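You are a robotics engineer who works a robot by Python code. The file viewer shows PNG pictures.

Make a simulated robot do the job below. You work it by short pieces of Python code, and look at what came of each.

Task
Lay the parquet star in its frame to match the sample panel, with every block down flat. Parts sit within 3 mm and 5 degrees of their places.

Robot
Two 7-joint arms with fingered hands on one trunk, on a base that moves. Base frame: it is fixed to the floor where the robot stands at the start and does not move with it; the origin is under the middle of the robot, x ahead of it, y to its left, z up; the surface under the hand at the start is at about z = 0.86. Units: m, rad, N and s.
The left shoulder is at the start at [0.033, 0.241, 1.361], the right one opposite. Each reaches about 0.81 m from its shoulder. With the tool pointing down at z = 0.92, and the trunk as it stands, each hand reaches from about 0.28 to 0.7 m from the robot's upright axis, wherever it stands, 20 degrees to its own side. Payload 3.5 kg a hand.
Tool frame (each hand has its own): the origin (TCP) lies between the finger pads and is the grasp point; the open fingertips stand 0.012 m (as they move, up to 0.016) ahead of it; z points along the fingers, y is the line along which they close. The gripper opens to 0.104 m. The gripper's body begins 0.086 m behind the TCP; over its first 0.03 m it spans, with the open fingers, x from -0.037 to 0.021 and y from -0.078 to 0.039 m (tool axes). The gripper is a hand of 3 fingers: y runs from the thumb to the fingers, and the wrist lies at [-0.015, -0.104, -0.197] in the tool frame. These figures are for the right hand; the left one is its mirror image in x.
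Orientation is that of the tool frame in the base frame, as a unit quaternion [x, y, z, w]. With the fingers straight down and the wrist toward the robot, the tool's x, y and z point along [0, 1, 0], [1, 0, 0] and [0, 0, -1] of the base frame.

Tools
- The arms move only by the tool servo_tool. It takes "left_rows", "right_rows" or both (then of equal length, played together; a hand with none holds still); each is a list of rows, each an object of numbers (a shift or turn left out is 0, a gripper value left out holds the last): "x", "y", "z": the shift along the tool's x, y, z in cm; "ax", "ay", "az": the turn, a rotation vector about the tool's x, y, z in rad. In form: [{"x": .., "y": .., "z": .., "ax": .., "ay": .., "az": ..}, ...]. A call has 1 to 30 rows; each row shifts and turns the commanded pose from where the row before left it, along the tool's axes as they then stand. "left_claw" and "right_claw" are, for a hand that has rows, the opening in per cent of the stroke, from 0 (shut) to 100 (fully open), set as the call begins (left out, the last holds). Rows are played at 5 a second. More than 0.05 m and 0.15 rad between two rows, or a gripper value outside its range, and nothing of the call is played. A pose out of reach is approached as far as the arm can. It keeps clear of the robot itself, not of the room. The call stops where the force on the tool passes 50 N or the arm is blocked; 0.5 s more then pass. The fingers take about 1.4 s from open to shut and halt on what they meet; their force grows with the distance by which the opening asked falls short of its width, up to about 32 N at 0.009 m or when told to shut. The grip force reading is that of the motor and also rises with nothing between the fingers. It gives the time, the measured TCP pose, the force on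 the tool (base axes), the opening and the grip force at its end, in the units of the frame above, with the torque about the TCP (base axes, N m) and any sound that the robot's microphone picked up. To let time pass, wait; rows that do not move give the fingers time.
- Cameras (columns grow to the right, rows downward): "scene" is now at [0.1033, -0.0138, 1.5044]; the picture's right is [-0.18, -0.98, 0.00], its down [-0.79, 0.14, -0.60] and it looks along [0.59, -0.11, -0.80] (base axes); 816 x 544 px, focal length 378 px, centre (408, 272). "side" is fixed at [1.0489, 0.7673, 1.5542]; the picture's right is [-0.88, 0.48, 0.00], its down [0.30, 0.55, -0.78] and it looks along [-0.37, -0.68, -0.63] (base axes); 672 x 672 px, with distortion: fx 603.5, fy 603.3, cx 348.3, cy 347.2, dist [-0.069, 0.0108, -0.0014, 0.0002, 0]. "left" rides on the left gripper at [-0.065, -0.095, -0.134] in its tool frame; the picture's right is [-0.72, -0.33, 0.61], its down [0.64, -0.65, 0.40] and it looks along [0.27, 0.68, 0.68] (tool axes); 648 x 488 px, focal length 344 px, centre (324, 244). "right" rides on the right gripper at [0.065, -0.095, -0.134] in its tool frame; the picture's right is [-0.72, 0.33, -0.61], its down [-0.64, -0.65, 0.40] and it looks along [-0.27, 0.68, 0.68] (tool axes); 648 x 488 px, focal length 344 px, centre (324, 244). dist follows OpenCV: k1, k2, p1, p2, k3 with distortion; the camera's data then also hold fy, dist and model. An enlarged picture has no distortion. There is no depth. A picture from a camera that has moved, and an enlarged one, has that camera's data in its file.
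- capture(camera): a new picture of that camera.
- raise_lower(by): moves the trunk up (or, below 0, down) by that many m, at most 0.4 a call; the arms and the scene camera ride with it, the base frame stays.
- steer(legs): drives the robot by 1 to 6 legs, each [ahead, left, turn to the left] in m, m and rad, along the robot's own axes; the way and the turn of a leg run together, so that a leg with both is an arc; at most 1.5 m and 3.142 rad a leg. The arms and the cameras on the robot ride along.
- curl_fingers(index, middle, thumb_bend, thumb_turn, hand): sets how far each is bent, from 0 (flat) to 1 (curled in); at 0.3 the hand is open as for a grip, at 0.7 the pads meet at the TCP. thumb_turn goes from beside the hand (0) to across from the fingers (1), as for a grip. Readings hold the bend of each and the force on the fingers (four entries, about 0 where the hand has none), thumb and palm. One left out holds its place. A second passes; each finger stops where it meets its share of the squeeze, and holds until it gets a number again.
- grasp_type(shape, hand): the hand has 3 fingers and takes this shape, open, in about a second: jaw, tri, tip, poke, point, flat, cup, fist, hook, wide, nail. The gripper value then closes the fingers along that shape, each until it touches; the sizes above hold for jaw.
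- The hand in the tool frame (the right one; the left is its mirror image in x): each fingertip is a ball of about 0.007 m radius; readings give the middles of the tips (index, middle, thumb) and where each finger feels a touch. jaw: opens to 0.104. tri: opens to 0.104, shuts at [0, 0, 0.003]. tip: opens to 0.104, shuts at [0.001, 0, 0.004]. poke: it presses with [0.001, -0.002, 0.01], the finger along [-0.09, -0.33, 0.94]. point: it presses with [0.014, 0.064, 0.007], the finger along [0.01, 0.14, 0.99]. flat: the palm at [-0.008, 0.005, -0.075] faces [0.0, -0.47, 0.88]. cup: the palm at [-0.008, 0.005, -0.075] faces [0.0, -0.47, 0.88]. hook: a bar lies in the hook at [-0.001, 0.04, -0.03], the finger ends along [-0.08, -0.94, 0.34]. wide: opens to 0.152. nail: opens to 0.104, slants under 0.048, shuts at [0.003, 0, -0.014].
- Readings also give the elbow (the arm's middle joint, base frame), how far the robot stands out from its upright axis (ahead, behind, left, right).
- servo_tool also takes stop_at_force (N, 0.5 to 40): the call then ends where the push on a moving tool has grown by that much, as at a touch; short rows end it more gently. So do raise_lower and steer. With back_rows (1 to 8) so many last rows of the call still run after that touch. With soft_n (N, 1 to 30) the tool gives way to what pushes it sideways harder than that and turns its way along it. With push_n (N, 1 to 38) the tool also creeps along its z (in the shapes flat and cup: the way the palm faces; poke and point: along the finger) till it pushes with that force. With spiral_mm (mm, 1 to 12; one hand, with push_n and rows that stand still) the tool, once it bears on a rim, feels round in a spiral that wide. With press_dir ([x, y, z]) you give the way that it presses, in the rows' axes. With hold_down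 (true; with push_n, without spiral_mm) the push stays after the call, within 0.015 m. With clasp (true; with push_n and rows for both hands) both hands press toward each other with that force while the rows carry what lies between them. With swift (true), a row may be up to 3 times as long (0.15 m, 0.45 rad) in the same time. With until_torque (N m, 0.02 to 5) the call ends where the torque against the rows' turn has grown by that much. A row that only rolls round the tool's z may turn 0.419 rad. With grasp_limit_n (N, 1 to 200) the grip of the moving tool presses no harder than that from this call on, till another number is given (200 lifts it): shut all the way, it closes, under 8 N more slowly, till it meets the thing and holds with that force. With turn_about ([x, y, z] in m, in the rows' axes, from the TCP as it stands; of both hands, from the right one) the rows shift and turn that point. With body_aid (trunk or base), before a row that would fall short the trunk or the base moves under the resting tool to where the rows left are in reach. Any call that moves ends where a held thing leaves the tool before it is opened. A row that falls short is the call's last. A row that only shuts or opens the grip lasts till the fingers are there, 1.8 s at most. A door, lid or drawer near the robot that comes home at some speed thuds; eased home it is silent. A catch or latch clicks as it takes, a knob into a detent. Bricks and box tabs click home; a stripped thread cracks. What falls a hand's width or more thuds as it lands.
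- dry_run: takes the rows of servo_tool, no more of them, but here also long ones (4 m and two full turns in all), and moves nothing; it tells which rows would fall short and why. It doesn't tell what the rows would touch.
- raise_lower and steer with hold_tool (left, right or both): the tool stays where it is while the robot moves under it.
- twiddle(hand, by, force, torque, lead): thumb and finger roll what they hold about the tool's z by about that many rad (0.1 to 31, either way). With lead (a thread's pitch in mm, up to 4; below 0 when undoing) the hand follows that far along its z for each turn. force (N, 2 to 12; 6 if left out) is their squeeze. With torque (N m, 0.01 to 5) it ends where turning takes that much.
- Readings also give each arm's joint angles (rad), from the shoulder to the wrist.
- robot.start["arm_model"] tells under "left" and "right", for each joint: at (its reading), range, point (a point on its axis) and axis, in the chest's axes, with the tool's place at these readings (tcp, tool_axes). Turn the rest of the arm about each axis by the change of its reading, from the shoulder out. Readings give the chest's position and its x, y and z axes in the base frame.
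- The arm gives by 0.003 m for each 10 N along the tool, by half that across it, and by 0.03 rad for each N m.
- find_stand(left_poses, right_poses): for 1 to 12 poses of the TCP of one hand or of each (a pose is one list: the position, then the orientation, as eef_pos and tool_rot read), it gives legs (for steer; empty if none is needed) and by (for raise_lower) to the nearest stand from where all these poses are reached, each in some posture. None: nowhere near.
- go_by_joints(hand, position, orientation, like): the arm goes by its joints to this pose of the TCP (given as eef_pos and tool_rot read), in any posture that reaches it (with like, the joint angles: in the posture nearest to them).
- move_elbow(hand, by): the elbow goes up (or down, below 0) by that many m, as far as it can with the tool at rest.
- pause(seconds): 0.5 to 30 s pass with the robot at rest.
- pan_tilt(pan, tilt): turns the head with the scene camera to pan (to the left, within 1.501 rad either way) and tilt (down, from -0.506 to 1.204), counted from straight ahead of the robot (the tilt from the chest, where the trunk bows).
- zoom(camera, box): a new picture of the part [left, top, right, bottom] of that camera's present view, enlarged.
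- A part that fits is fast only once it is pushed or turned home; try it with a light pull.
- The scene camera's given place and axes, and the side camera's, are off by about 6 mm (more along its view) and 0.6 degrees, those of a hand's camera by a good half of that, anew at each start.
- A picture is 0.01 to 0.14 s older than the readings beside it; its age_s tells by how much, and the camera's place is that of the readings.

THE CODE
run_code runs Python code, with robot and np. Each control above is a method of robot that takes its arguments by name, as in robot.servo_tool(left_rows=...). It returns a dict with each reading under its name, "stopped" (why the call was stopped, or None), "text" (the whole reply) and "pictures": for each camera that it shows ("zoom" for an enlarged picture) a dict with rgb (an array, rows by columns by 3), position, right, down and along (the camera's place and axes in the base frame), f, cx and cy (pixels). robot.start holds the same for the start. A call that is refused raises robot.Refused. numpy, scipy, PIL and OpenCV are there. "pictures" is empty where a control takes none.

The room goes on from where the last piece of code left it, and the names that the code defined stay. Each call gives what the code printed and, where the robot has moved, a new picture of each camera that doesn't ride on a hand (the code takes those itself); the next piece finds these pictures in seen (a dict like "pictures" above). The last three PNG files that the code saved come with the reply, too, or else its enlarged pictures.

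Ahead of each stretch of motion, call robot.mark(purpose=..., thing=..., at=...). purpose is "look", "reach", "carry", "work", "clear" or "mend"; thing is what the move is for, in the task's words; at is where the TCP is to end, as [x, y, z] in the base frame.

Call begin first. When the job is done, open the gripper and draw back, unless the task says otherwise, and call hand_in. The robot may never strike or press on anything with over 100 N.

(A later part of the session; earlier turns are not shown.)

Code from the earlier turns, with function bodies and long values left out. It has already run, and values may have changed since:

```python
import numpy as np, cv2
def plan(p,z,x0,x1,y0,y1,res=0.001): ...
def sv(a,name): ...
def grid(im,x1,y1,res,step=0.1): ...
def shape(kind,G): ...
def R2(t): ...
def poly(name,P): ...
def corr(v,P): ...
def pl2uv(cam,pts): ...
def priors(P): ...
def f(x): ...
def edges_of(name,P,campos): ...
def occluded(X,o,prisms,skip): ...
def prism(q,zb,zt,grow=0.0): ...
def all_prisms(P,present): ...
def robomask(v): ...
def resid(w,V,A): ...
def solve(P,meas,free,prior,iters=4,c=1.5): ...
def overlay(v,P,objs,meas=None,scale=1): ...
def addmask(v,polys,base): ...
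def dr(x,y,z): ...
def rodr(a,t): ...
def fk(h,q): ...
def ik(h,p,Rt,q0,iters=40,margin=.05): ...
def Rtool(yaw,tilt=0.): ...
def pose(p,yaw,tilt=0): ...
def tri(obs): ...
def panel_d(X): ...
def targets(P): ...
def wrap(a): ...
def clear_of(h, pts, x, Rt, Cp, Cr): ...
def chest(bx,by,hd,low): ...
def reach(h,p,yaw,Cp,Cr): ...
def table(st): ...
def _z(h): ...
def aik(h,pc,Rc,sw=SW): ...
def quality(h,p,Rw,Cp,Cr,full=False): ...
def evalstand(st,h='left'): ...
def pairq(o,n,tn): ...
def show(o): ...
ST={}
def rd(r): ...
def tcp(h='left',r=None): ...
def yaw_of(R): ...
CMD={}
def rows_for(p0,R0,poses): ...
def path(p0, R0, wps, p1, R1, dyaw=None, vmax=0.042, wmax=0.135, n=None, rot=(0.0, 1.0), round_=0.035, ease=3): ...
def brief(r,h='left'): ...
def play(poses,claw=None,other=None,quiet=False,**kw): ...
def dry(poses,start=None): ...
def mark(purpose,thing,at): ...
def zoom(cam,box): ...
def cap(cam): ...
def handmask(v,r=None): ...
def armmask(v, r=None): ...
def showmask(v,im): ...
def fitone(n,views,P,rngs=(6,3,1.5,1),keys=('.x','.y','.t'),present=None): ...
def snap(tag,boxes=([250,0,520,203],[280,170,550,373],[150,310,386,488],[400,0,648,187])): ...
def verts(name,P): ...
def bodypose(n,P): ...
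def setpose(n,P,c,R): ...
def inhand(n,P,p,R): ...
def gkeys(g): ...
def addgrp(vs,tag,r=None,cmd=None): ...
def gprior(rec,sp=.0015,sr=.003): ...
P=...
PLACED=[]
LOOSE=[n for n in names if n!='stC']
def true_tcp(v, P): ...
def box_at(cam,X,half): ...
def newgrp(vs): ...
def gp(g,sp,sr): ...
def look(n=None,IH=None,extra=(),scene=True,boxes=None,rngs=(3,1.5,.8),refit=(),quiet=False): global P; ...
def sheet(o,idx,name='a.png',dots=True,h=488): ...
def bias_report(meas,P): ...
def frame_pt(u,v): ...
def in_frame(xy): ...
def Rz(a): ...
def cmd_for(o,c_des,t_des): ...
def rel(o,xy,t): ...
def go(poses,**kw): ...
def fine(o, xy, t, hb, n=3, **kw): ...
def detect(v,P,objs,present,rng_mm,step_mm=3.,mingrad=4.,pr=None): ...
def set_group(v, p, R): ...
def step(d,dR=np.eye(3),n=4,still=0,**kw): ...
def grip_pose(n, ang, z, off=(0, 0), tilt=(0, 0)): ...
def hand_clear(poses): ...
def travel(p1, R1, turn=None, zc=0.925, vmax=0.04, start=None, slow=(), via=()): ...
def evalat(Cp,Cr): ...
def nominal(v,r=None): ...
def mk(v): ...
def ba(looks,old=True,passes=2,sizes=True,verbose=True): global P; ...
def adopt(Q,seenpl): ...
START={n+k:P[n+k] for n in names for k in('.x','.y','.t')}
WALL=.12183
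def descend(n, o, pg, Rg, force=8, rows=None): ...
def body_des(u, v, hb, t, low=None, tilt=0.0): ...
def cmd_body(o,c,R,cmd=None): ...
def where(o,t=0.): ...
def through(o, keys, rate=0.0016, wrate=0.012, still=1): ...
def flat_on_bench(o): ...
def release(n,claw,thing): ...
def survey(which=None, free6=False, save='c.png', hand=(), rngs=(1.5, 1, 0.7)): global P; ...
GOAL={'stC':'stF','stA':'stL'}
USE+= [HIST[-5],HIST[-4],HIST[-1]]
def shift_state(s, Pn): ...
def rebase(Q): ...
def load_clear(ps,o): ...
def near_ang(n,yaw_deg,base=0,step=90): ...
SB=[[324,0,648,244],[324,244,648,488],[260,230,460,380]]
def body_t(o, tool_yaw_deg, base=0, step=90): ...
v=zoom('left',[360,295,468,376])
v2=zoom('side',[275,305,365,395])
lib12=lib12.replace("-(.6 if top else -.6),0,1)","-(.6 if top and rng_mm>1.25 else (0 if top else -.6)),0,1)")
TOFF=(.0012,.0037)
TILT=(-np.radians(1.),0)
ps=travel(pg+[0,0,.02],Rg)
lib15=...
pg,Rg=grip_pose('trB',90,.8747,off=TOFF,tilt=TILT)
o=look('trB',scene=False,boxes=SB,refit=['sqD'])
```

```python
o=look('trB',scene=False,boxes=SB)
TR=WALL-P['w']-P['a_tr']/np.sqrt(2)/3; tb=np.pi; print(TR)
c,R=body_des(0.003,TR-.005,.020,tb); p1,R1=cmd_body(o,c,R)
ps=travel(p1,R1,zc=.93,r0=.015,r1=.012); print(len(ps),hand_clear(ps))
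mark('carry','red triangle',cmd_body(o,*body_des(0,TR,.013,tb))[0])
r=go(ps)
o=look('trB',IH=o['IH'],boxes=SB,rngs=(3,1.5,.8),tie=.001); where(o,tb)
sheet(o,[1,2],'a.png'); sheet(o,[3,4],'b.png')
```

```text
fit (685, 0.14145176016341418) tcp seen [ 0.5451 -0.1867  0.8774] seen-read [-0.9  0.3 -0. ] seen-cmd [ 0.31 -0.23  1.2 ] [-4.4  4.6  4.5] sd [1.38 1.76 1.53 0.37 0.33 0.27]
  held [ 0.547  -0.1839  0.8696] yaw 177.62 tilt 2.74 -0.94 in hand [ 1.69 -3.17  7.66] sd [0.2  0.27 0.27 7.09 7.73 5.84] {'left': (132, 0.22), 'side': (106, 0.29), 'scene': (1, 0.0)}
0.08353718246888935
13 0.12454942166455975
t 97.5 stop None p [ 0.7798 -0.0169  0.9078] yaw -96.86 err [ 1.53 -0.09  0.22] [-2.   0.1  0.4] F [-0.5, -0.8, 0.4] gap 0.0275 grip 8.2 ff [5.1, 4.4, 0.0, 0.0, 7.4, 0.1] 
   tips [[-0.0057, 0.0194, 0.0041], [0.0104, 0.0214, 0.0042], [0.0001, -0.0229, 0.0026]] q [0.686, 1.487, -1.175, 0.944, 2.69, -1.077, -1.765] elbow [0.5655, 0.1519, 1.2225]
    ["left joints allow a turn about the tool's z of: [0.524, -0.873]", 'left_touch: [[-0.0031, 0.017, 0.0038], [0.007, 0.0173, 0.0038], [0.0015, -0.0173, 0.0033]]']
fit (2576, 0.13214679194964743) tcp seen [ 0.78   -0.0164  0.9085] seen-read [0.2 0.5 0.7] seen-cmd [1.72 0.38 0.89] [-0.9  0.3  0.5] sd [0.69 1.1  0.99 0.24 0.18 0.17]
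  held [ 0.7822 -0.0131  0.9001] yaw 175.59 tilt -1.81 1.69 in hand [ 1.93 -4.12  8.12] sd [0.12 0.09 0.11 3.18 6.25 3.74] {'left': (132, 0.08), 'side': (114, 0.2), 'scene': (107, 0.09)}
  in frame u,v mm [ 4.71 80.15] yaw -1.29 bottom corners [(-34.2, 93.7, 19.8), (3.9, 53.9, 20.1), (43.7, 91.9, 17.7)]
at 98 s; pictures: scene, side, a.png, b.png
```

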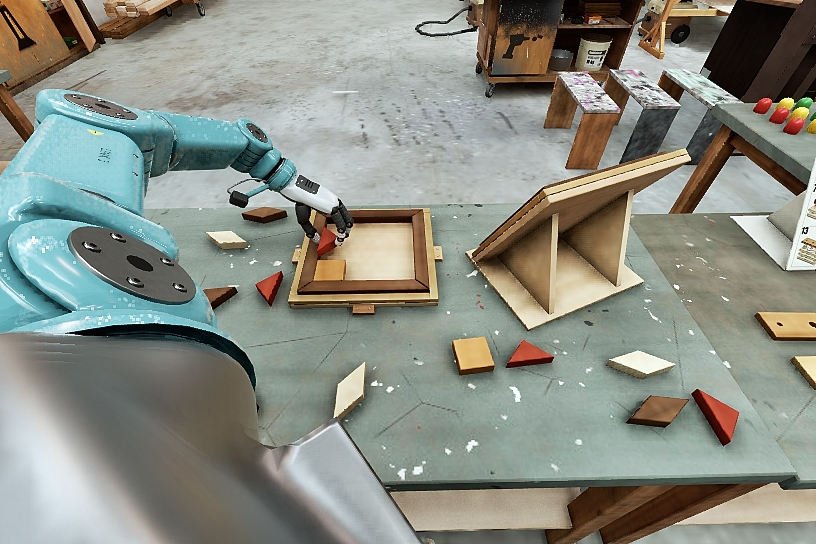

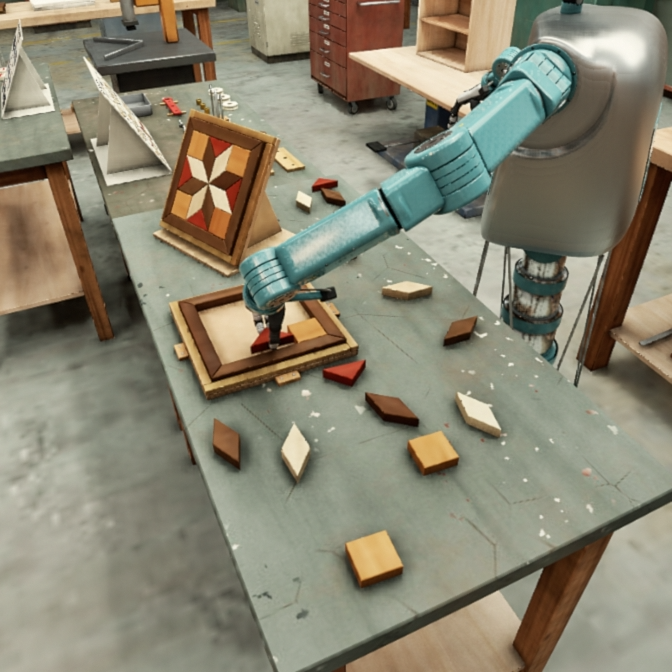

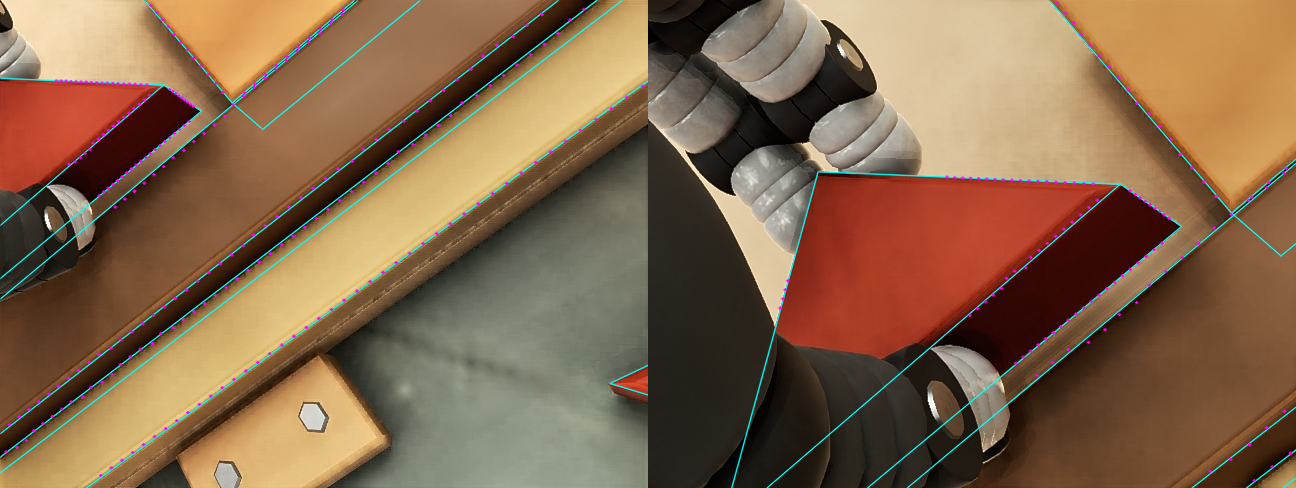

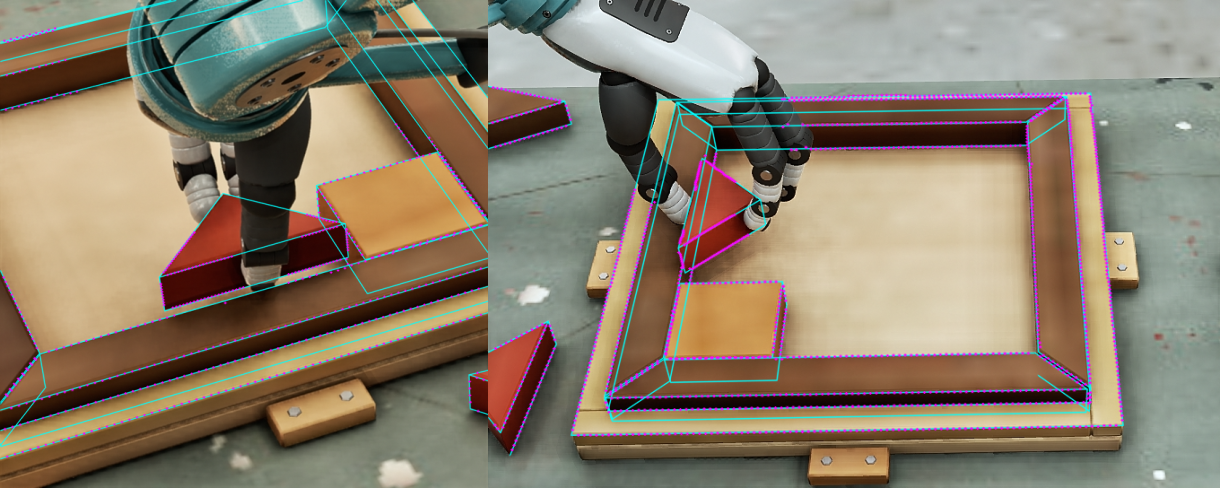

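```python
keys=[body_des(.0015,TR-.0022,.0148,tb),body_des(-.0002,TR+.0006,.0146,tb)]
r=go(through(o,keys,rate=.0012),stop_at_force=5)
o=look('trB',prev=o,boxes=SB); where(o,tb)
sheet(o,[1,2],'a.png')
```

```text
t 99.5 stop None p [ 0.7734 -0.0122  0.905 ] yaw -95.63 err [-0.01  0.68  2.18] [-1.3  3.9  0.5] F [0.5, -1.3, -0.3] gap 0.0289 grip 8.2 ff [4.7, 3.8, 0.0, 0.0, 7.5, 0.1] 
   tips [[-0.0064, 0.0198, 0.0034], [0.0117, 0.0198, 0.004], [0.0001, -0.0229, 0.0026]] q [0.654, 1.543, -1.192, 1.059, 2.695, -0.967, -1.742] elbow [0.5626, 0.1588, 1.2347]
    ["left joints allow a turn about the tool's z of: [0.698, -1.396]", 'left_touch: [[-0.0028, 0.0159, 0.0044], [0.007, 0.0168, 0.0036], [0.0005, -0.0177, 0.0041]]']
fit (2441, 0.13691281590454585) tcp seen [ 0.7746 -0.0131  0.9047] seen-read [ 1.2 -0.9 -0.3] seen-cmd [ 1.15 -0.23  1.87] [1.7 3.4 1. ] sd [0.6  1.22 0.87 0.26 0.15 0.11]
  held [ 0.7767 -0.0093  0.8964] yaw 177.02 tilt -0.10 0.26 in hand [ 1.68 -4.2   8.16] sd [0.1  0.08 0.11 2.49 3.93 3.18] {'left': (93, 0.11), 'side': (74, 0.19), 'scene': (109, 0.14)}
  in frame u,v mm [-1.01 83.6 ] yaw 0.14 bottom corners [(-40.0, 96.5, 15.7), (-1.0, 57.6, 15.6), (37.9, 96.7, 15.3)]
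at 100 s; pictures: scene, side, a.png
```

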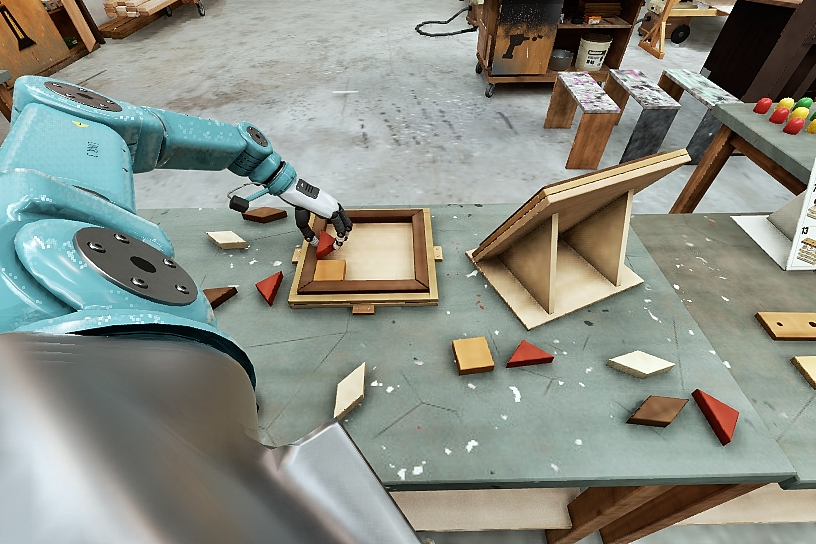

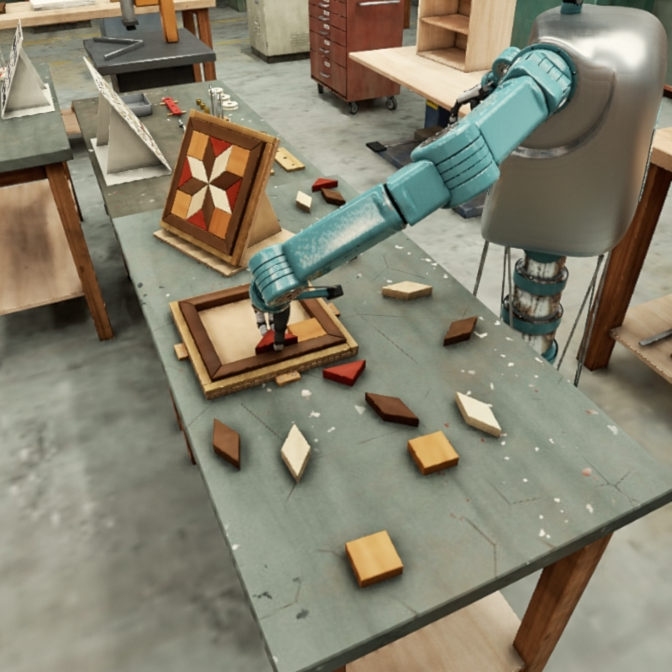

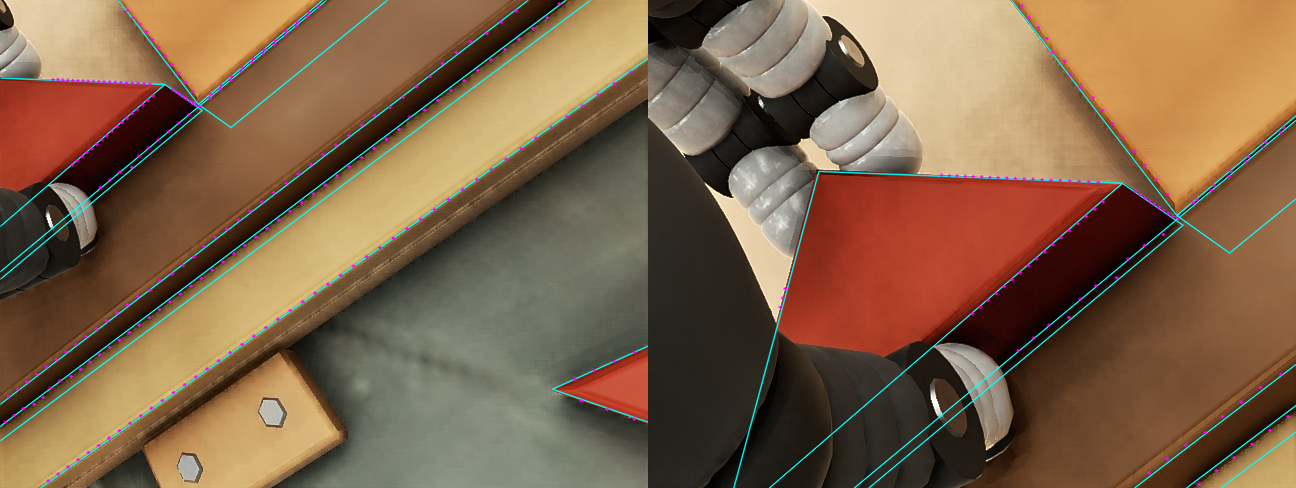

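```python
d=R2(P['fr.t'])@np.array([.0009,0])
r=step(np.r_[d,-.0010],n=3,still=1)
o=look('trB',prev=o,boxes=SB,quiet=True); where(o,tb)
release('trB',38,'red triangle')
hv=[mk(zoom('left',b)) for b in SB]; newgrp(hv); set_group(hv[0],o['p'],o['R'])
s=survey(['trB'],hand=hv,rngs=(3,1.5,1,.7),save=None); sheet(s,[0,5],'a.png')
pg,Rg=grip_pose('sqD',near_ang('sqD',-86),.8747,tilt=TILT); print(pg,np.degrees(yaw_of(Rg)))
ps=travel(pg+[0,0,.02],Rg); print(len(ps),hand_clear(ps),dry(ps+[(pg,Rg)]))
```

```text
t 100.6 stop None p [ 0.7733 -0.0118  0.9049] yaw -95.63 err [-1.01  1.13  3.08] [-1.3  3.9  0.5] F [0.0, -2.0, 3.5] gap 0.0289 grip 7.8 ff [4.9, 4.3, 0.1, 0.0, 8.7, 0.1] 
   tips [[-0.0064, 0.0198, 0.0034], [0.0108, 0.0212, 0.0036], [0.0, -0.0221, 0.0028]] q [0.653, 1.541, -1.192, 1.058, 2.698, -0.969, -1.745] elbow [0.5626, 0.1588, 1.2347]
    ["left joints allow a turn about the tool's z of: [0.698, -1.396]", 'left_touch: [[-0.0032, 0.0173, 0.0047], [0.0076, 0.0176, 0.0032], [-0.0006, -0.0193, 0.0045]]']
  in frame u,v mm [-1.14 83.76] yaw 0.14 bottom corners [(-40.2, 96.6, 15.6), (-1.1, 57.8, 15.5), (37.7, 96.8, 15.2)]
released: gap 0.0393 ff [0.1, 0.0, 0.0, 0.1, 2.2, 0.0] []
survey (4492, 0.13942012484845123)
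   trB trL off [-2.04 -1.84] yaw -2.71 sd [0.11 0.07]
[ 0.51213073 -0.26608146  0.87821692] -86.11691044029065
15 0.06252286727570501 every row is in reach
left fingertips at the last pose, as now bent (base frame): [[0.509, -0.292, 0.876], [0.527, -0.291, 0.876], [0.512, -0.238, 0.876]]
at 102 s; pictures: scene, side, a.png
```

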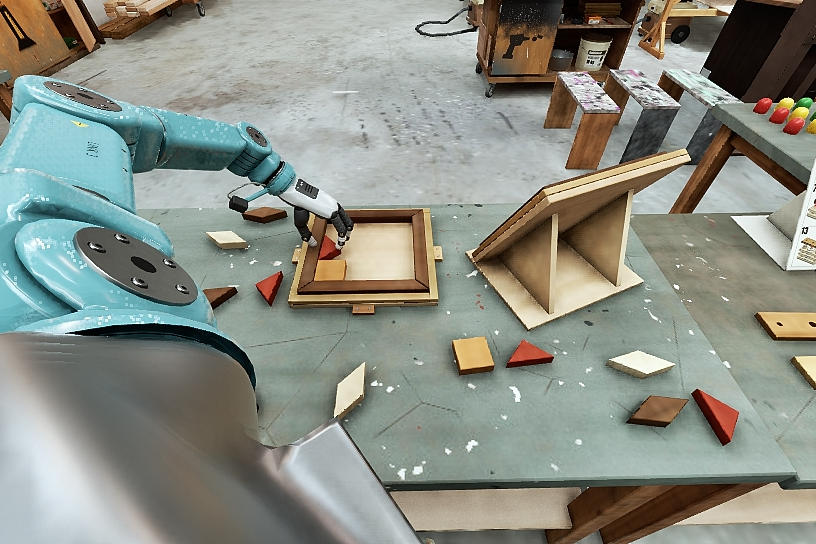

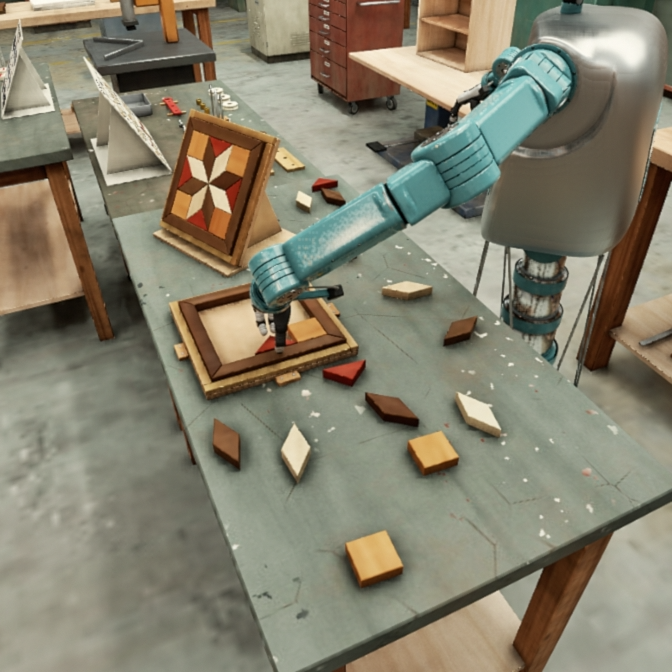

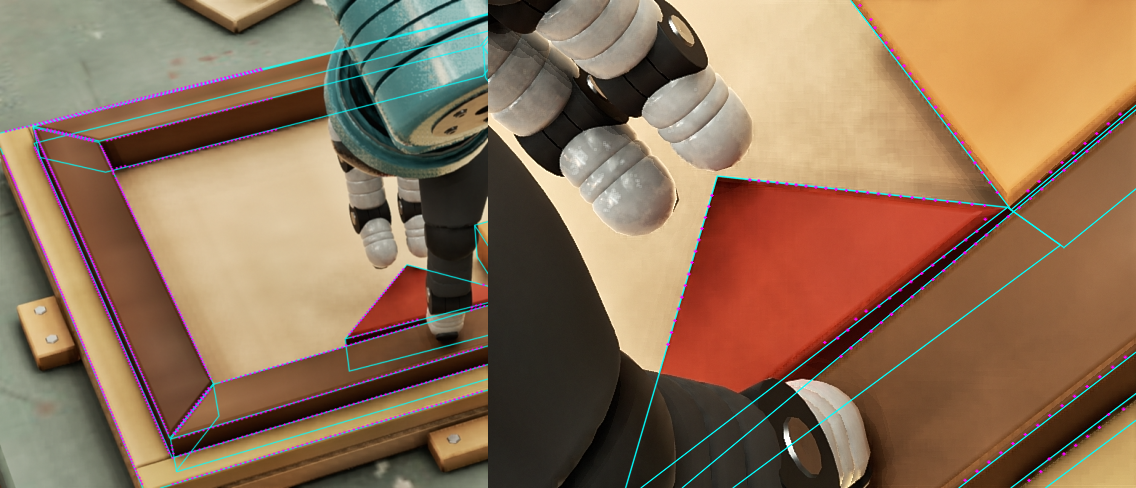

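```python
lib18 = r'''
def seen_off():
    # where the hand really is, against the commanded pose
    pp,RR=ST.get('seen') or tcp(); return pp-CMD['left'][0], RR@CMD['left'][1].T
def cmd_tool(p,R):
    dp,dR=seen_off(); return p-dp, dR.T@R
def snug_tri(n,k,thing='red triangle',over=.0008,side=0.):
    # push the triangle of side k (0 far, 1 left, 2 near, 3 right) against its strip, fingers astride the apex
    a=P['fr.t']+k*np.pi/2; out=np.array([np.cos(a),np.sin(a),0]); lat=np.array([-out[1],out[0],0]); R=Rtool(a+np.pi)
    apex=np.r_[frame_pt(0,0),0]+out*(WALL-P['w']-P['a_tr']/np.sqrt(2))+lat*side
    def at(back,z): return cmd_tool(apex-out*(.0014+back)+[0,0,z]-R@np.array([.0027,.0555,.004]),R)
    ztop=P['z0']+P['hf']+P['h']; pa,Ra=at(.0075,ztop+.012); pb,_=at(.0075,ztop-.0035); pc,_=at(-over,ztop-.0035)
    mark('mend',thing,pc)
    ps=path(*CMD['left'],[CMD['left'][0]+[0,0,.002]],pa,Ra,n=5,round_=.004,ease=2)
    r=go(ps,claw=95,quiet=True)
    r=go(path(pa,Ra,[],pb,Ra,n=4,ease=2),quiet=True,stop_at_force=3); print('down',r['stopped'],r['left_finger forces'],r['left_fingertips'])
    if r['stopped']: return r
    r=go([(pb+(pc-pb)*s,Ra) for s in(.25,.5,.7,.85,1,1)],stop_at_force=4)
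    if r['stopped']: CMD['left']=(tcp()[0]-seen_off()[0]*0,CMD['left'][1])
    return r
def hand_views(p=None,R=None,boxes=None):
    hv=[mk(zoom('left',b)) for b in boxes or SB]; g=newgrp(hv); pres=['fr']+PLACED+LOOSE; global P
    for rng in(3,1.5):
        m=[x for v in hv for x in detect(v,P,[q for q in pres if q!=ST.get('moved')],pres,rng)]; P,sd,st=solve(P,m,gkeys(g),gp(g,.001,.002),iters=3,c=rng*1.5)
    ST['seen']=true_tcp(hv[0],P); return hv
'''
open('lib18.py','w').write(lib18); exec(lib18)
ST['seen']=true_tcp(hv[0],P)
r=snug_tri('trB',1)
x,y,t_=targets(P)['trL']; P['trB.x'],P['trB.y']=frame_pt(0,TR); P['trB.t']=t_; ST['moved']='trB'
hv=hand_views(boxes=[[324,0,648,244],[324,244,648,488],[240,190,460,356]])
s=survey(['trB'],hand=hv,rngs=(3,1.5,1,.7),save=None); sheet(s,[0,5],'a.png')
```

```text
down None [0.1, 0.0, 0.0, 0.0, 0.0, 0.0] [[-0.0062, 0.0563, 0.0034], [0.0103, 0.0561, 0.0044], [0.0006, -0.057, 0.0016]]
t 106.5 stop None p [0.7772 0.0186 0.8894] yaw -93.09 err [ 0.83 -0.07  1.15] [-1.4  0.2  2.4] F [-0.6, -0.9, 0.5] gap 0.0966 grip 0.0 ff [0.2, 0.0, 0.1, 0.0, 0.1, 0.1] 
   tips [[-0.0055, 0.0564, 0.0029], [0.0103, 0.0561, 0.0044], [0.0006, -0.057, 0.0016]] q [0.599, 1.536, -1.222, 0.988, 2.777, -0.974, -1.805] elbow [0.5639, 0.1635, 1.2325]
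    ["left joints allow a turn about the tool's z of: [0.524, -0.873]"]
survey (4348, 0.13756493460729047)
   trB trL off [-0.    0.56] yaw 0.26 sd [0.19 0.09]
at 107 s; pictures: scene, side, a.png
```

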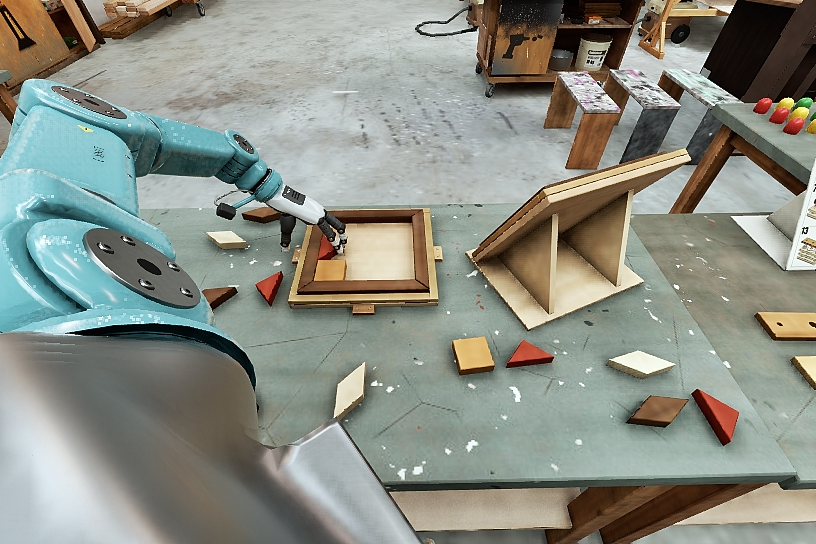

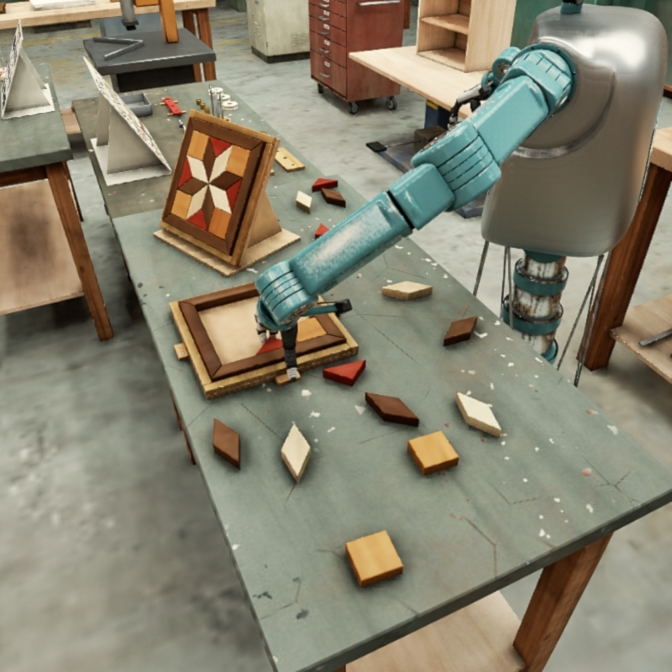

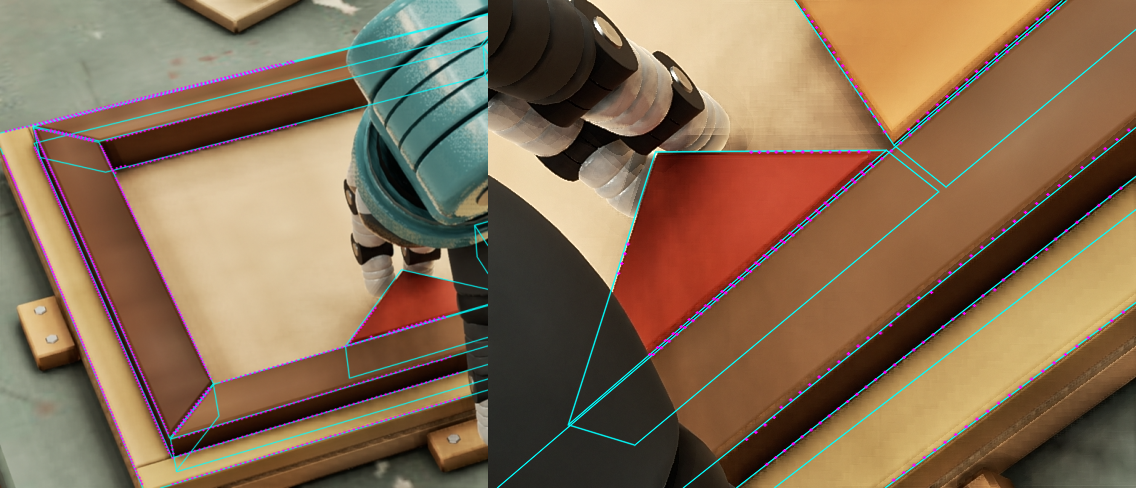

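```python
ST['moved']=None
p0,R0=CMD['left']; mark('clear','red triangle',p0+[0,-.003,.03])
r=go([(p0+[0,-.002,.001],R0),(p0+[0,-.003,.009],R0),(p0+[0,-.003,.022],R0),(p0+[-.004,.0,.032],R0)],quiet=True)
POFF=(-.0038,.0016)
pg,Rg=grip_pose('trA',-67.5,.8747,off=POFF,tilt=TILT)
mark('reach','red triangle',pg)
r=rd(robot.grasp_type(shape='tip',hand='left')); brief(r)
ps=travel(pg+[0,0,.022],Rg,zc=.92); print(len(ps),hand_clear(ps))
r=go(ps,claw=44)
o=look(None,boxes=SB+[[140,320,364,488]])
sheet(o,[2,4],'a.png')
```

```text
t 108.8 stop None p [0.7739 0.0194 0.9213] yaw -93.09 err [1.53 0.73 1.05] [-1.4  0.2  2.4] F [0.9, 0.0, 0.7] gap 0.1028 grip 0.1 ff [0.1, 0.0, 0.2, 0.0, 0.0, 0.0] 
   tips [[0.0008, 0.0575, 0.0029], [0.0089, -0.0024, -0.0444], [0.0, -0.0583, 0.0022]] q [0.609, 1.627, -1.204, 1.091, 2.759, -0.972, -1.752] elbow [0.5556, 0.1742, 1.2538]
8 0.25120776774766984
t 110.8 stop None p [0.6861 0.0979 0.9031] yaw -76.22 err [0.66 1.66 2.88] [ 0.6  6.2 -3.6] F [0.3, 0.3, 0.5] gap 0.0451 grip 0.0 ff [0.0, 0.1, 0.0, 0.0, 0.0, 0.0] 
   tips [[-0.0007, 0.03, 0.0041], [0.009, -0.0033, -0.0474], [-0.0004, -0.0299, 0.003]] q [1.285, 2.012, -2.004, 1.566, 2.787, -0.632, -1.709] elbow [0.4736, 0.2583, 1.2871]
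    ["left joints allow a turn about the tool's z of: [2.269, -1.047]"]
fit (2264, 0.12291808504781347) tcp seen [0.6871 0.0977 0.9024] seen-read [ 1.  -0.2 -0.7] seen-cmd [1.66 1.42 2.2 ] [ 2.2  6.2 -0.6] sd [1.   1.12 0.66 0.27 0.23 0.24]
at 111 s; pictures: scene, side, a.png
```

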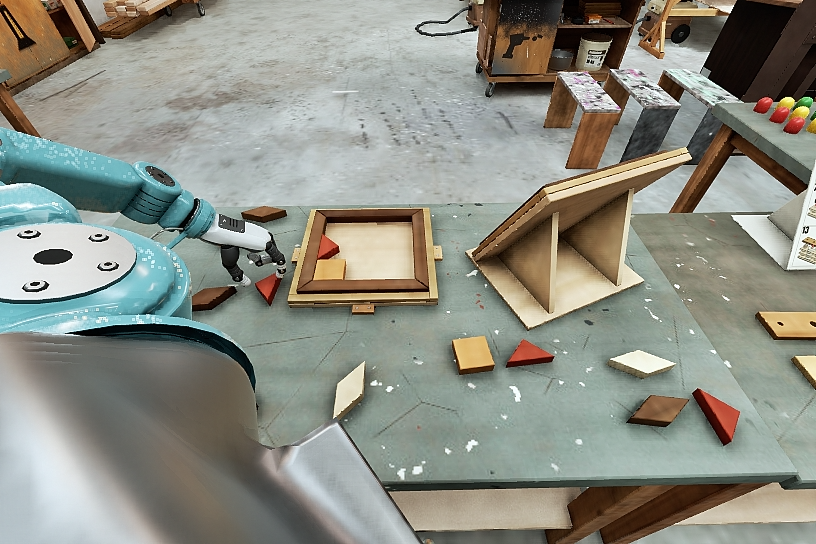

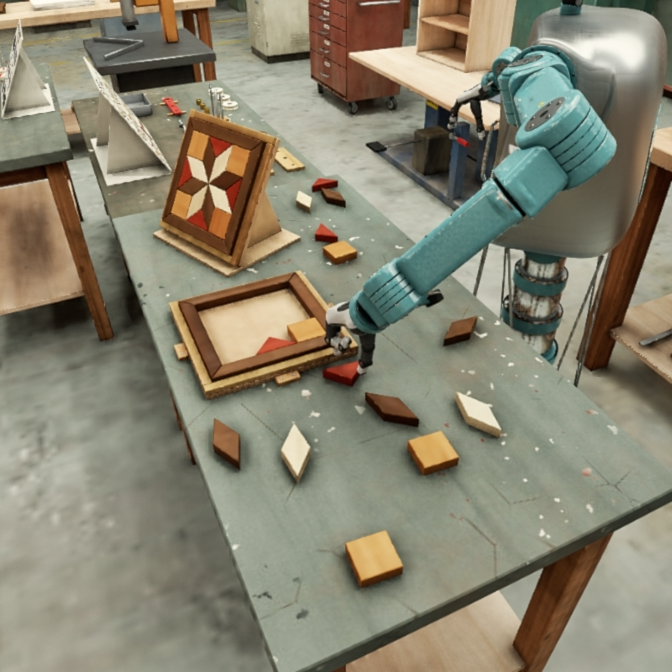

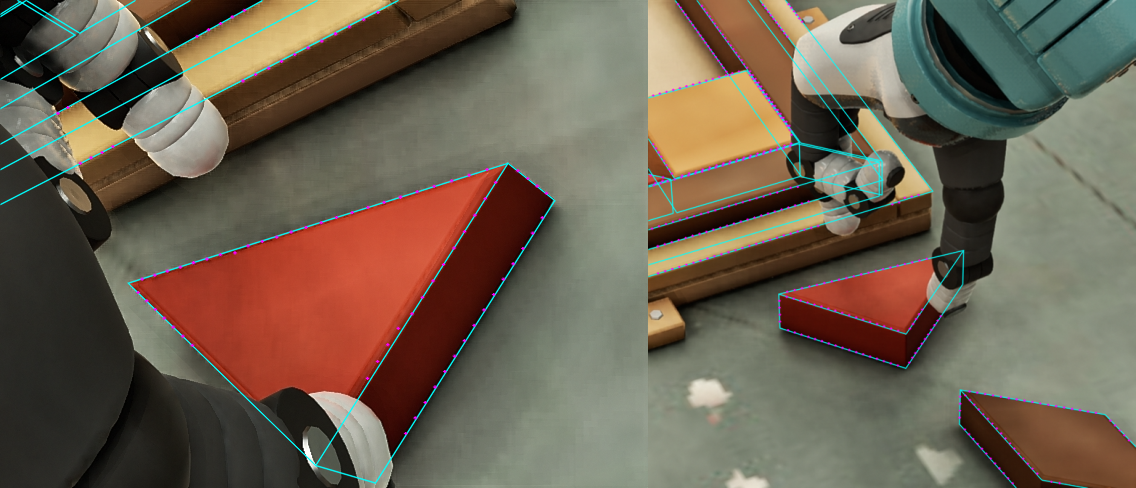

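```python
lib15=lib15.replace("    return r\n","    if r['left_grasp_force']<force*.8: r=play([CMD['left']]*2)\n    return r\n"); open('lib15.py','w').write(lib15); exec(lib15)
GX,GY=-.0004,-.0003
pg,Rg=grip_pose('trA',-67.5,.8745,off=POFF,tilt=TILT)
r=descend('trA',o,pg,Rg,claw=40,force=8)
GX,GY=.0013,-.001
LOOSE.remove('trA'); GOAL['trA']='trF'
o=look('trA',scene=False,boxes=SB,rngs=(4,2.5,1.5,.8))
sheet(o,[2,3],'a.png')
tb=np.pi/2
c,R=body_des(TR-.005,0,.020,tb); p1,R1=cmd_body(o,c,R)
ps=travel(p1,R1,zc=.93,r0=.015,r1=.012); print(len(ps),hand_clear(ps),np.degrees(yaw_of(R1)),dry(ps))
```

```text
correction mm [  0.3  -0.4 -24.8] [-2.2 -6.2  0.6]
at grip pose, off by [ 1.  -1.5 -0.7] None [0.0, 0.0, 0.0, 0.0, 0.0, 0.1]
t 114.4 stop None p [0.686  0.0962 0.8773] yaw -75.99 err [0.24 0.4  1.13] [ 4.   2.5 -0.2] F [1.3, 0.0, -0.1] gap 0.027 grip 5.3 ff [4.2, 0.1, 0.1, 0.0, 4.1, 0.1] 
   tips [[0.0001, 0.0204, 0.0033], [0.0091, -0.004, -0.0541], [0.0003, -0.0212, 0.0031]] q [1.646, 2.044, -2.225, 1.522, 2.517, -0.661, -1.566] elbow [0.4631, 0.269, 1.247]
    ["left joints allow a turn about the tool's z of: [2.094, -1.047]", 'left_touch: [[0.0022, 0.0173, 0.0038], -, [0.0019, -0.0164, 0.0029]]']
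t 115.1 stop None p [0.686  0.0963 0.8774] yaw -75.99 err [0.24 0.5  1.23] [ 4.   2.5 -0.2] F [-0.5, -0.2, 1.0] gap 0.0284 grip 7.0 ff [5.5, 0.0, 0.1, 0.0, 5.4, 0.1] 
   tips [[0.0001, 0.0204, 0.0033], [0.0094, -0.0019, -0.059], [0.0003, -0.0212, 0.0031]] q [1.646, 2.042, -2.227, 1.522, 2.519, -0.661, -1.567] elbow [0.4631, 0.269, 1.247]
    ["left joints allow a turn about the tool's z of: [2.094, -1.047]", 'left_touch: [[0.0009, 0.0168, 0.0049], -, [0.0018, -0.0164, 0.0033]]']
fit (702, 0.10814007535640682) tcp seen [0.6871 0.0956 0.8772] seen-read [ 1.1 -0.7 -0.2] seen-cmd [ 1.31 -0.18  1.02] [ 4.6  2.4 -0.6] sd [1.81 1.67 1.25 0.32 0.36 0.37]
  held [0.6914 0.0934 0.8706] yaw -8.48 tilt 0.27 0.29 in hand [3.68 3.1  6.61] sd [0.15 0.28 0.27 6.82 6.72 7.17] {'left': (138, 0.1), 'side': (101, 0.08), 'scene': (1, 0.0)}
18 0.10002066937851631 19.378826143755965 every row is in reach
left fingertips at the last pose, as now bent (base frame): [[0.87, -0.094, 0.904], [0.844, -0.094, 0.967], [0.831, -0.108, 0.904]]
at 115 s; pictures: scene, side, a.png
```

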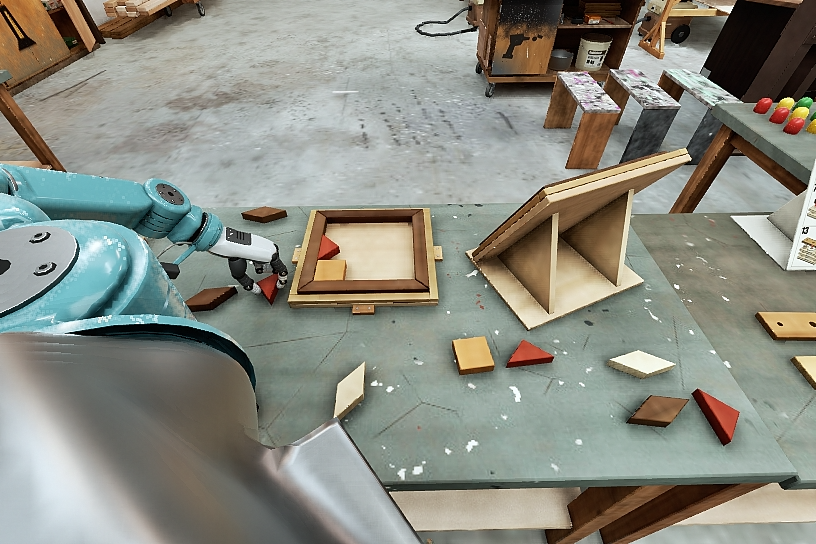

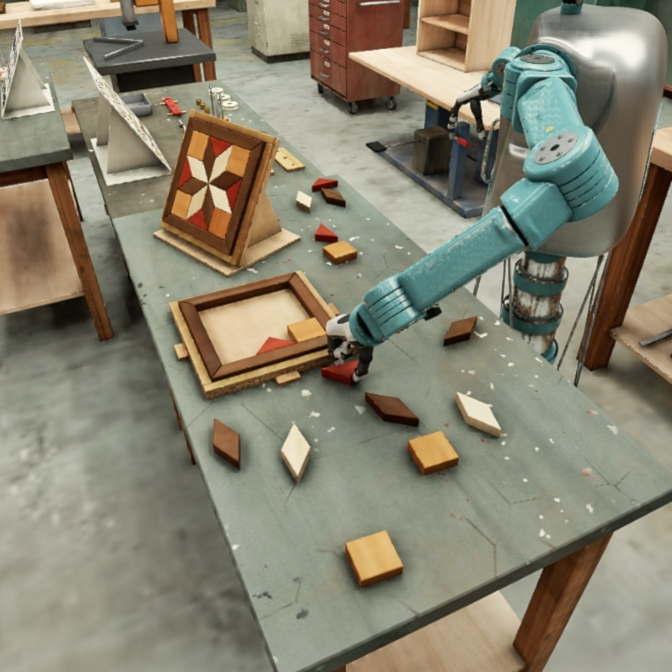

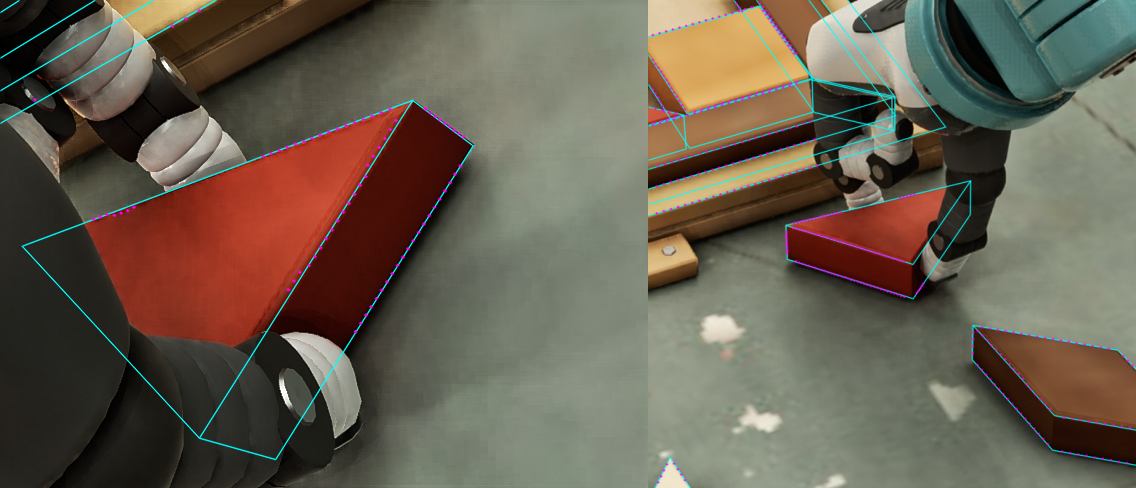

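```python
mark('carry','red triangle',cmd_body(o,*body_des(TR,0,.014,tb))[0])
r=go(ps)
o=look('trA',IH=o['IH'],boxes=SB,rngs=(4,2.5,1.5,.8),tie=.002); where(o,tb)
sheet(o,[0,2],'a.png'); sheet(o,[3,4],'b.png')
```

```text
t 119.8 stop None p [ 0.8487 -0.1022  0.9072] yaw 19.37 err [ 0.24 -0.65  0.81] [ 2.8  2.9 -0.1] F [-0.3, -0.3, -0.2] gap 0.0268 grip 7.6 ff [6.0, 0.0, 0.0, 0.0, 5.9, 0.0] 
   tips [[0.0001, 0.0204, 0.0033], [0.0094, -0.0019, -0.059], [0.0006, -0.0193, 0.0031]] q [1.405, 1.257, -1.784, 1.346, 0.843, -1.121, 1.737] elbow [0.5932, 0.077, 1.2259]
    ["left joints allow a turn about the tool's z of: [0.873, -1.047]", 'left_touch: [[0.0018, 0.0162, 0.0039], -, [0.0016, -0.0145, 0.003]]']
fit (2447, 0.1477551702626744) tcp seen [ 0.8491 -0.1015  0.9074] seen-read [0.4 0.7 0.2] seen-cmd [0.67 0.07 1.01] [ 2.3  1.2 -0.8] sd [1.56 1.65 1.15 0.32 0.31 0.36]
  held [ 0.8512 -0.0961  0.9003] yaw 87.05 tilt -0.20 0.88 in hand [4.31 3.53 7.25] sd [0.16 0.14 0.17 5.16 5.43 6.25] {'left': (137, 0.14), 'side': (79, 0.07), 'scene': (127, 0.13)}
  in frame u,v mm [78.07  1.01] yaw 0.16 bottom corners [(90.8, 39.9, 19.0), (52.0, 0.9, 19.8), (91.0, -37.9, 19.4)]
at 120 s; pictures: scene, side, a.png, b.png
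```

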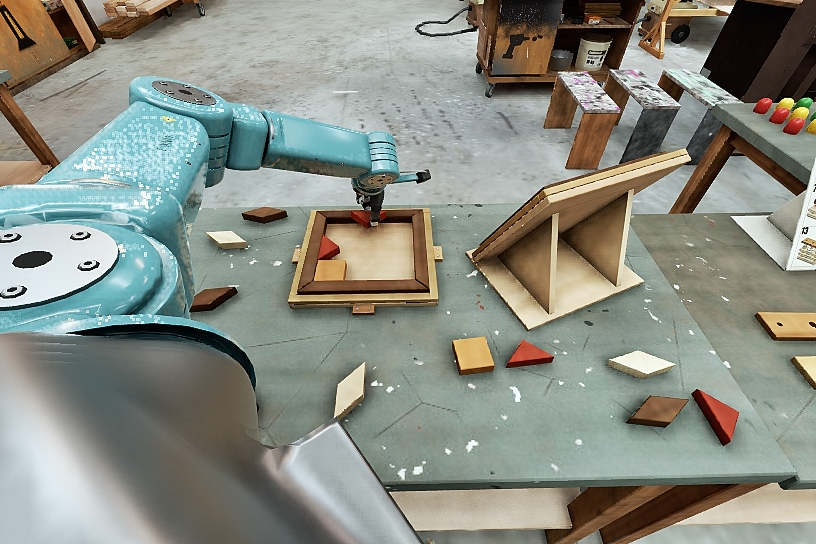

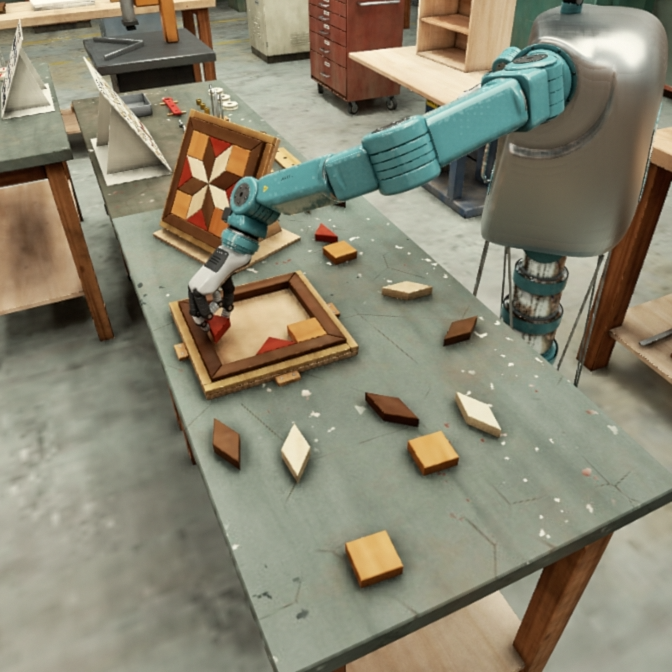

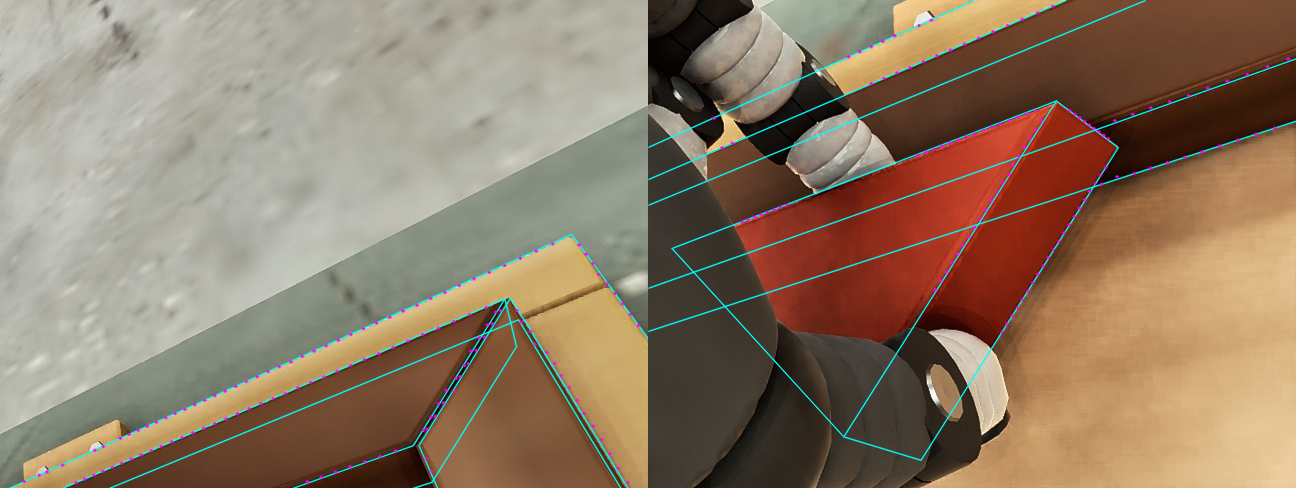

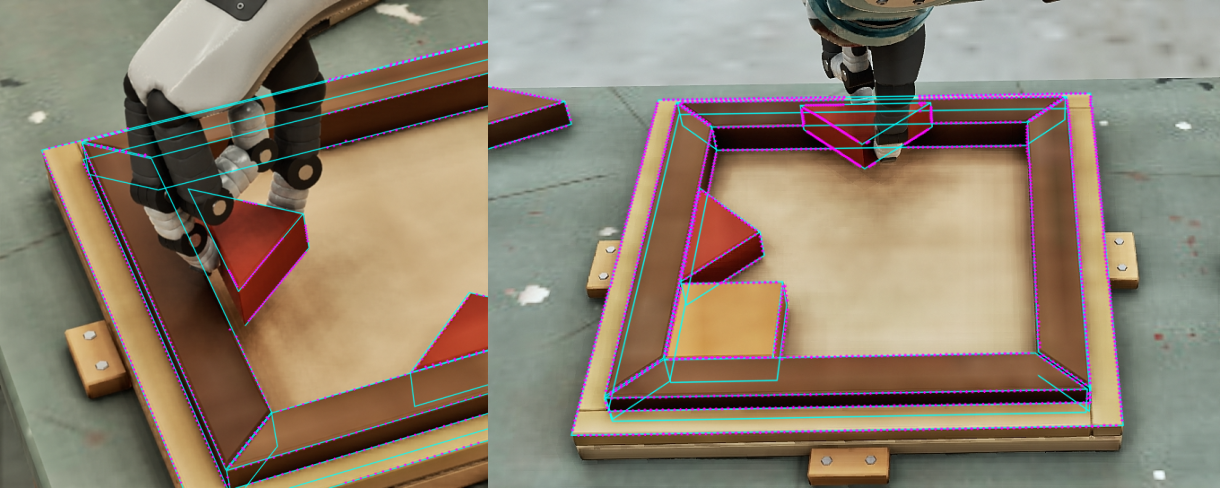

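```python
keys=[body_des(TR-.0025,0.0003,.0155,tb),body_des(TR+.0001,0,.0153,tb)]
r=go(through(o,keys,rate=.0012),stop_at_force=5)
o=look('trA',prev=o,boxes=SB); where(o,tb)
sheet(o,[0,2],'a.png')
```

```text
t 122.0 stop None p [ 0.8546 -0.1025  0.905 ] yaw 19.53 err [0.76 0.38 2.76] [-1.8 -0.5  5.4] F [-1.4, -1.0, -0.2] gap 0.0262 grip 8.0 ff [5.1, 0.0, 0.0, 0.1, 7.0, 0.0] 
   tips [[-0.0002, 0.0207, 0.0034], [0.0094, -0.0019, -0.059], [0.0, -0.0213, 0.0035]] q [1.393, 1.239, -1.784, 1.316, 0.829, -1.101, 1.747] elbow [0.594, 0.0727, 1.2218]
    ["left joints allow a turn about the tool's z of: [0.873, -0.873]", 'left_touch: [[0.0013, 0.0147, 0.0043], -, [0.0025, -0.0157, 0.0029]]']
fit (2434, 0.16046857412415508) tcp seen [ 0.8545 -0.1025  0.9043] seen-read [-0.1 -0.  -0.7] seen-cmd [0.66 0.35 2.03] [-2.9 -3.3  2.4] sd [1.51 1.69 1.12 0.33 0.3  0.19]
  held [ 0.8564 -0.0971  0.897 ] yaw 86.77 tilt -0.12 -0.06 in hand [4.49 3.23 7.45] sd [0.14 0.1  0.16 3.36 3.36 3.97] {'left': (137, 0.21), 'side': (84, 0.08), 'scene': (127, 0.18)}
  in frame u,v mm [83.29  0.32] yaw -0.12 bottom corners [(96.4, 39.2, 16.0), (57.3, 0.3, 16.1), (96.2, -38.7, 16.2)]
at 122 s; pictures: scene, side, a.png
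```

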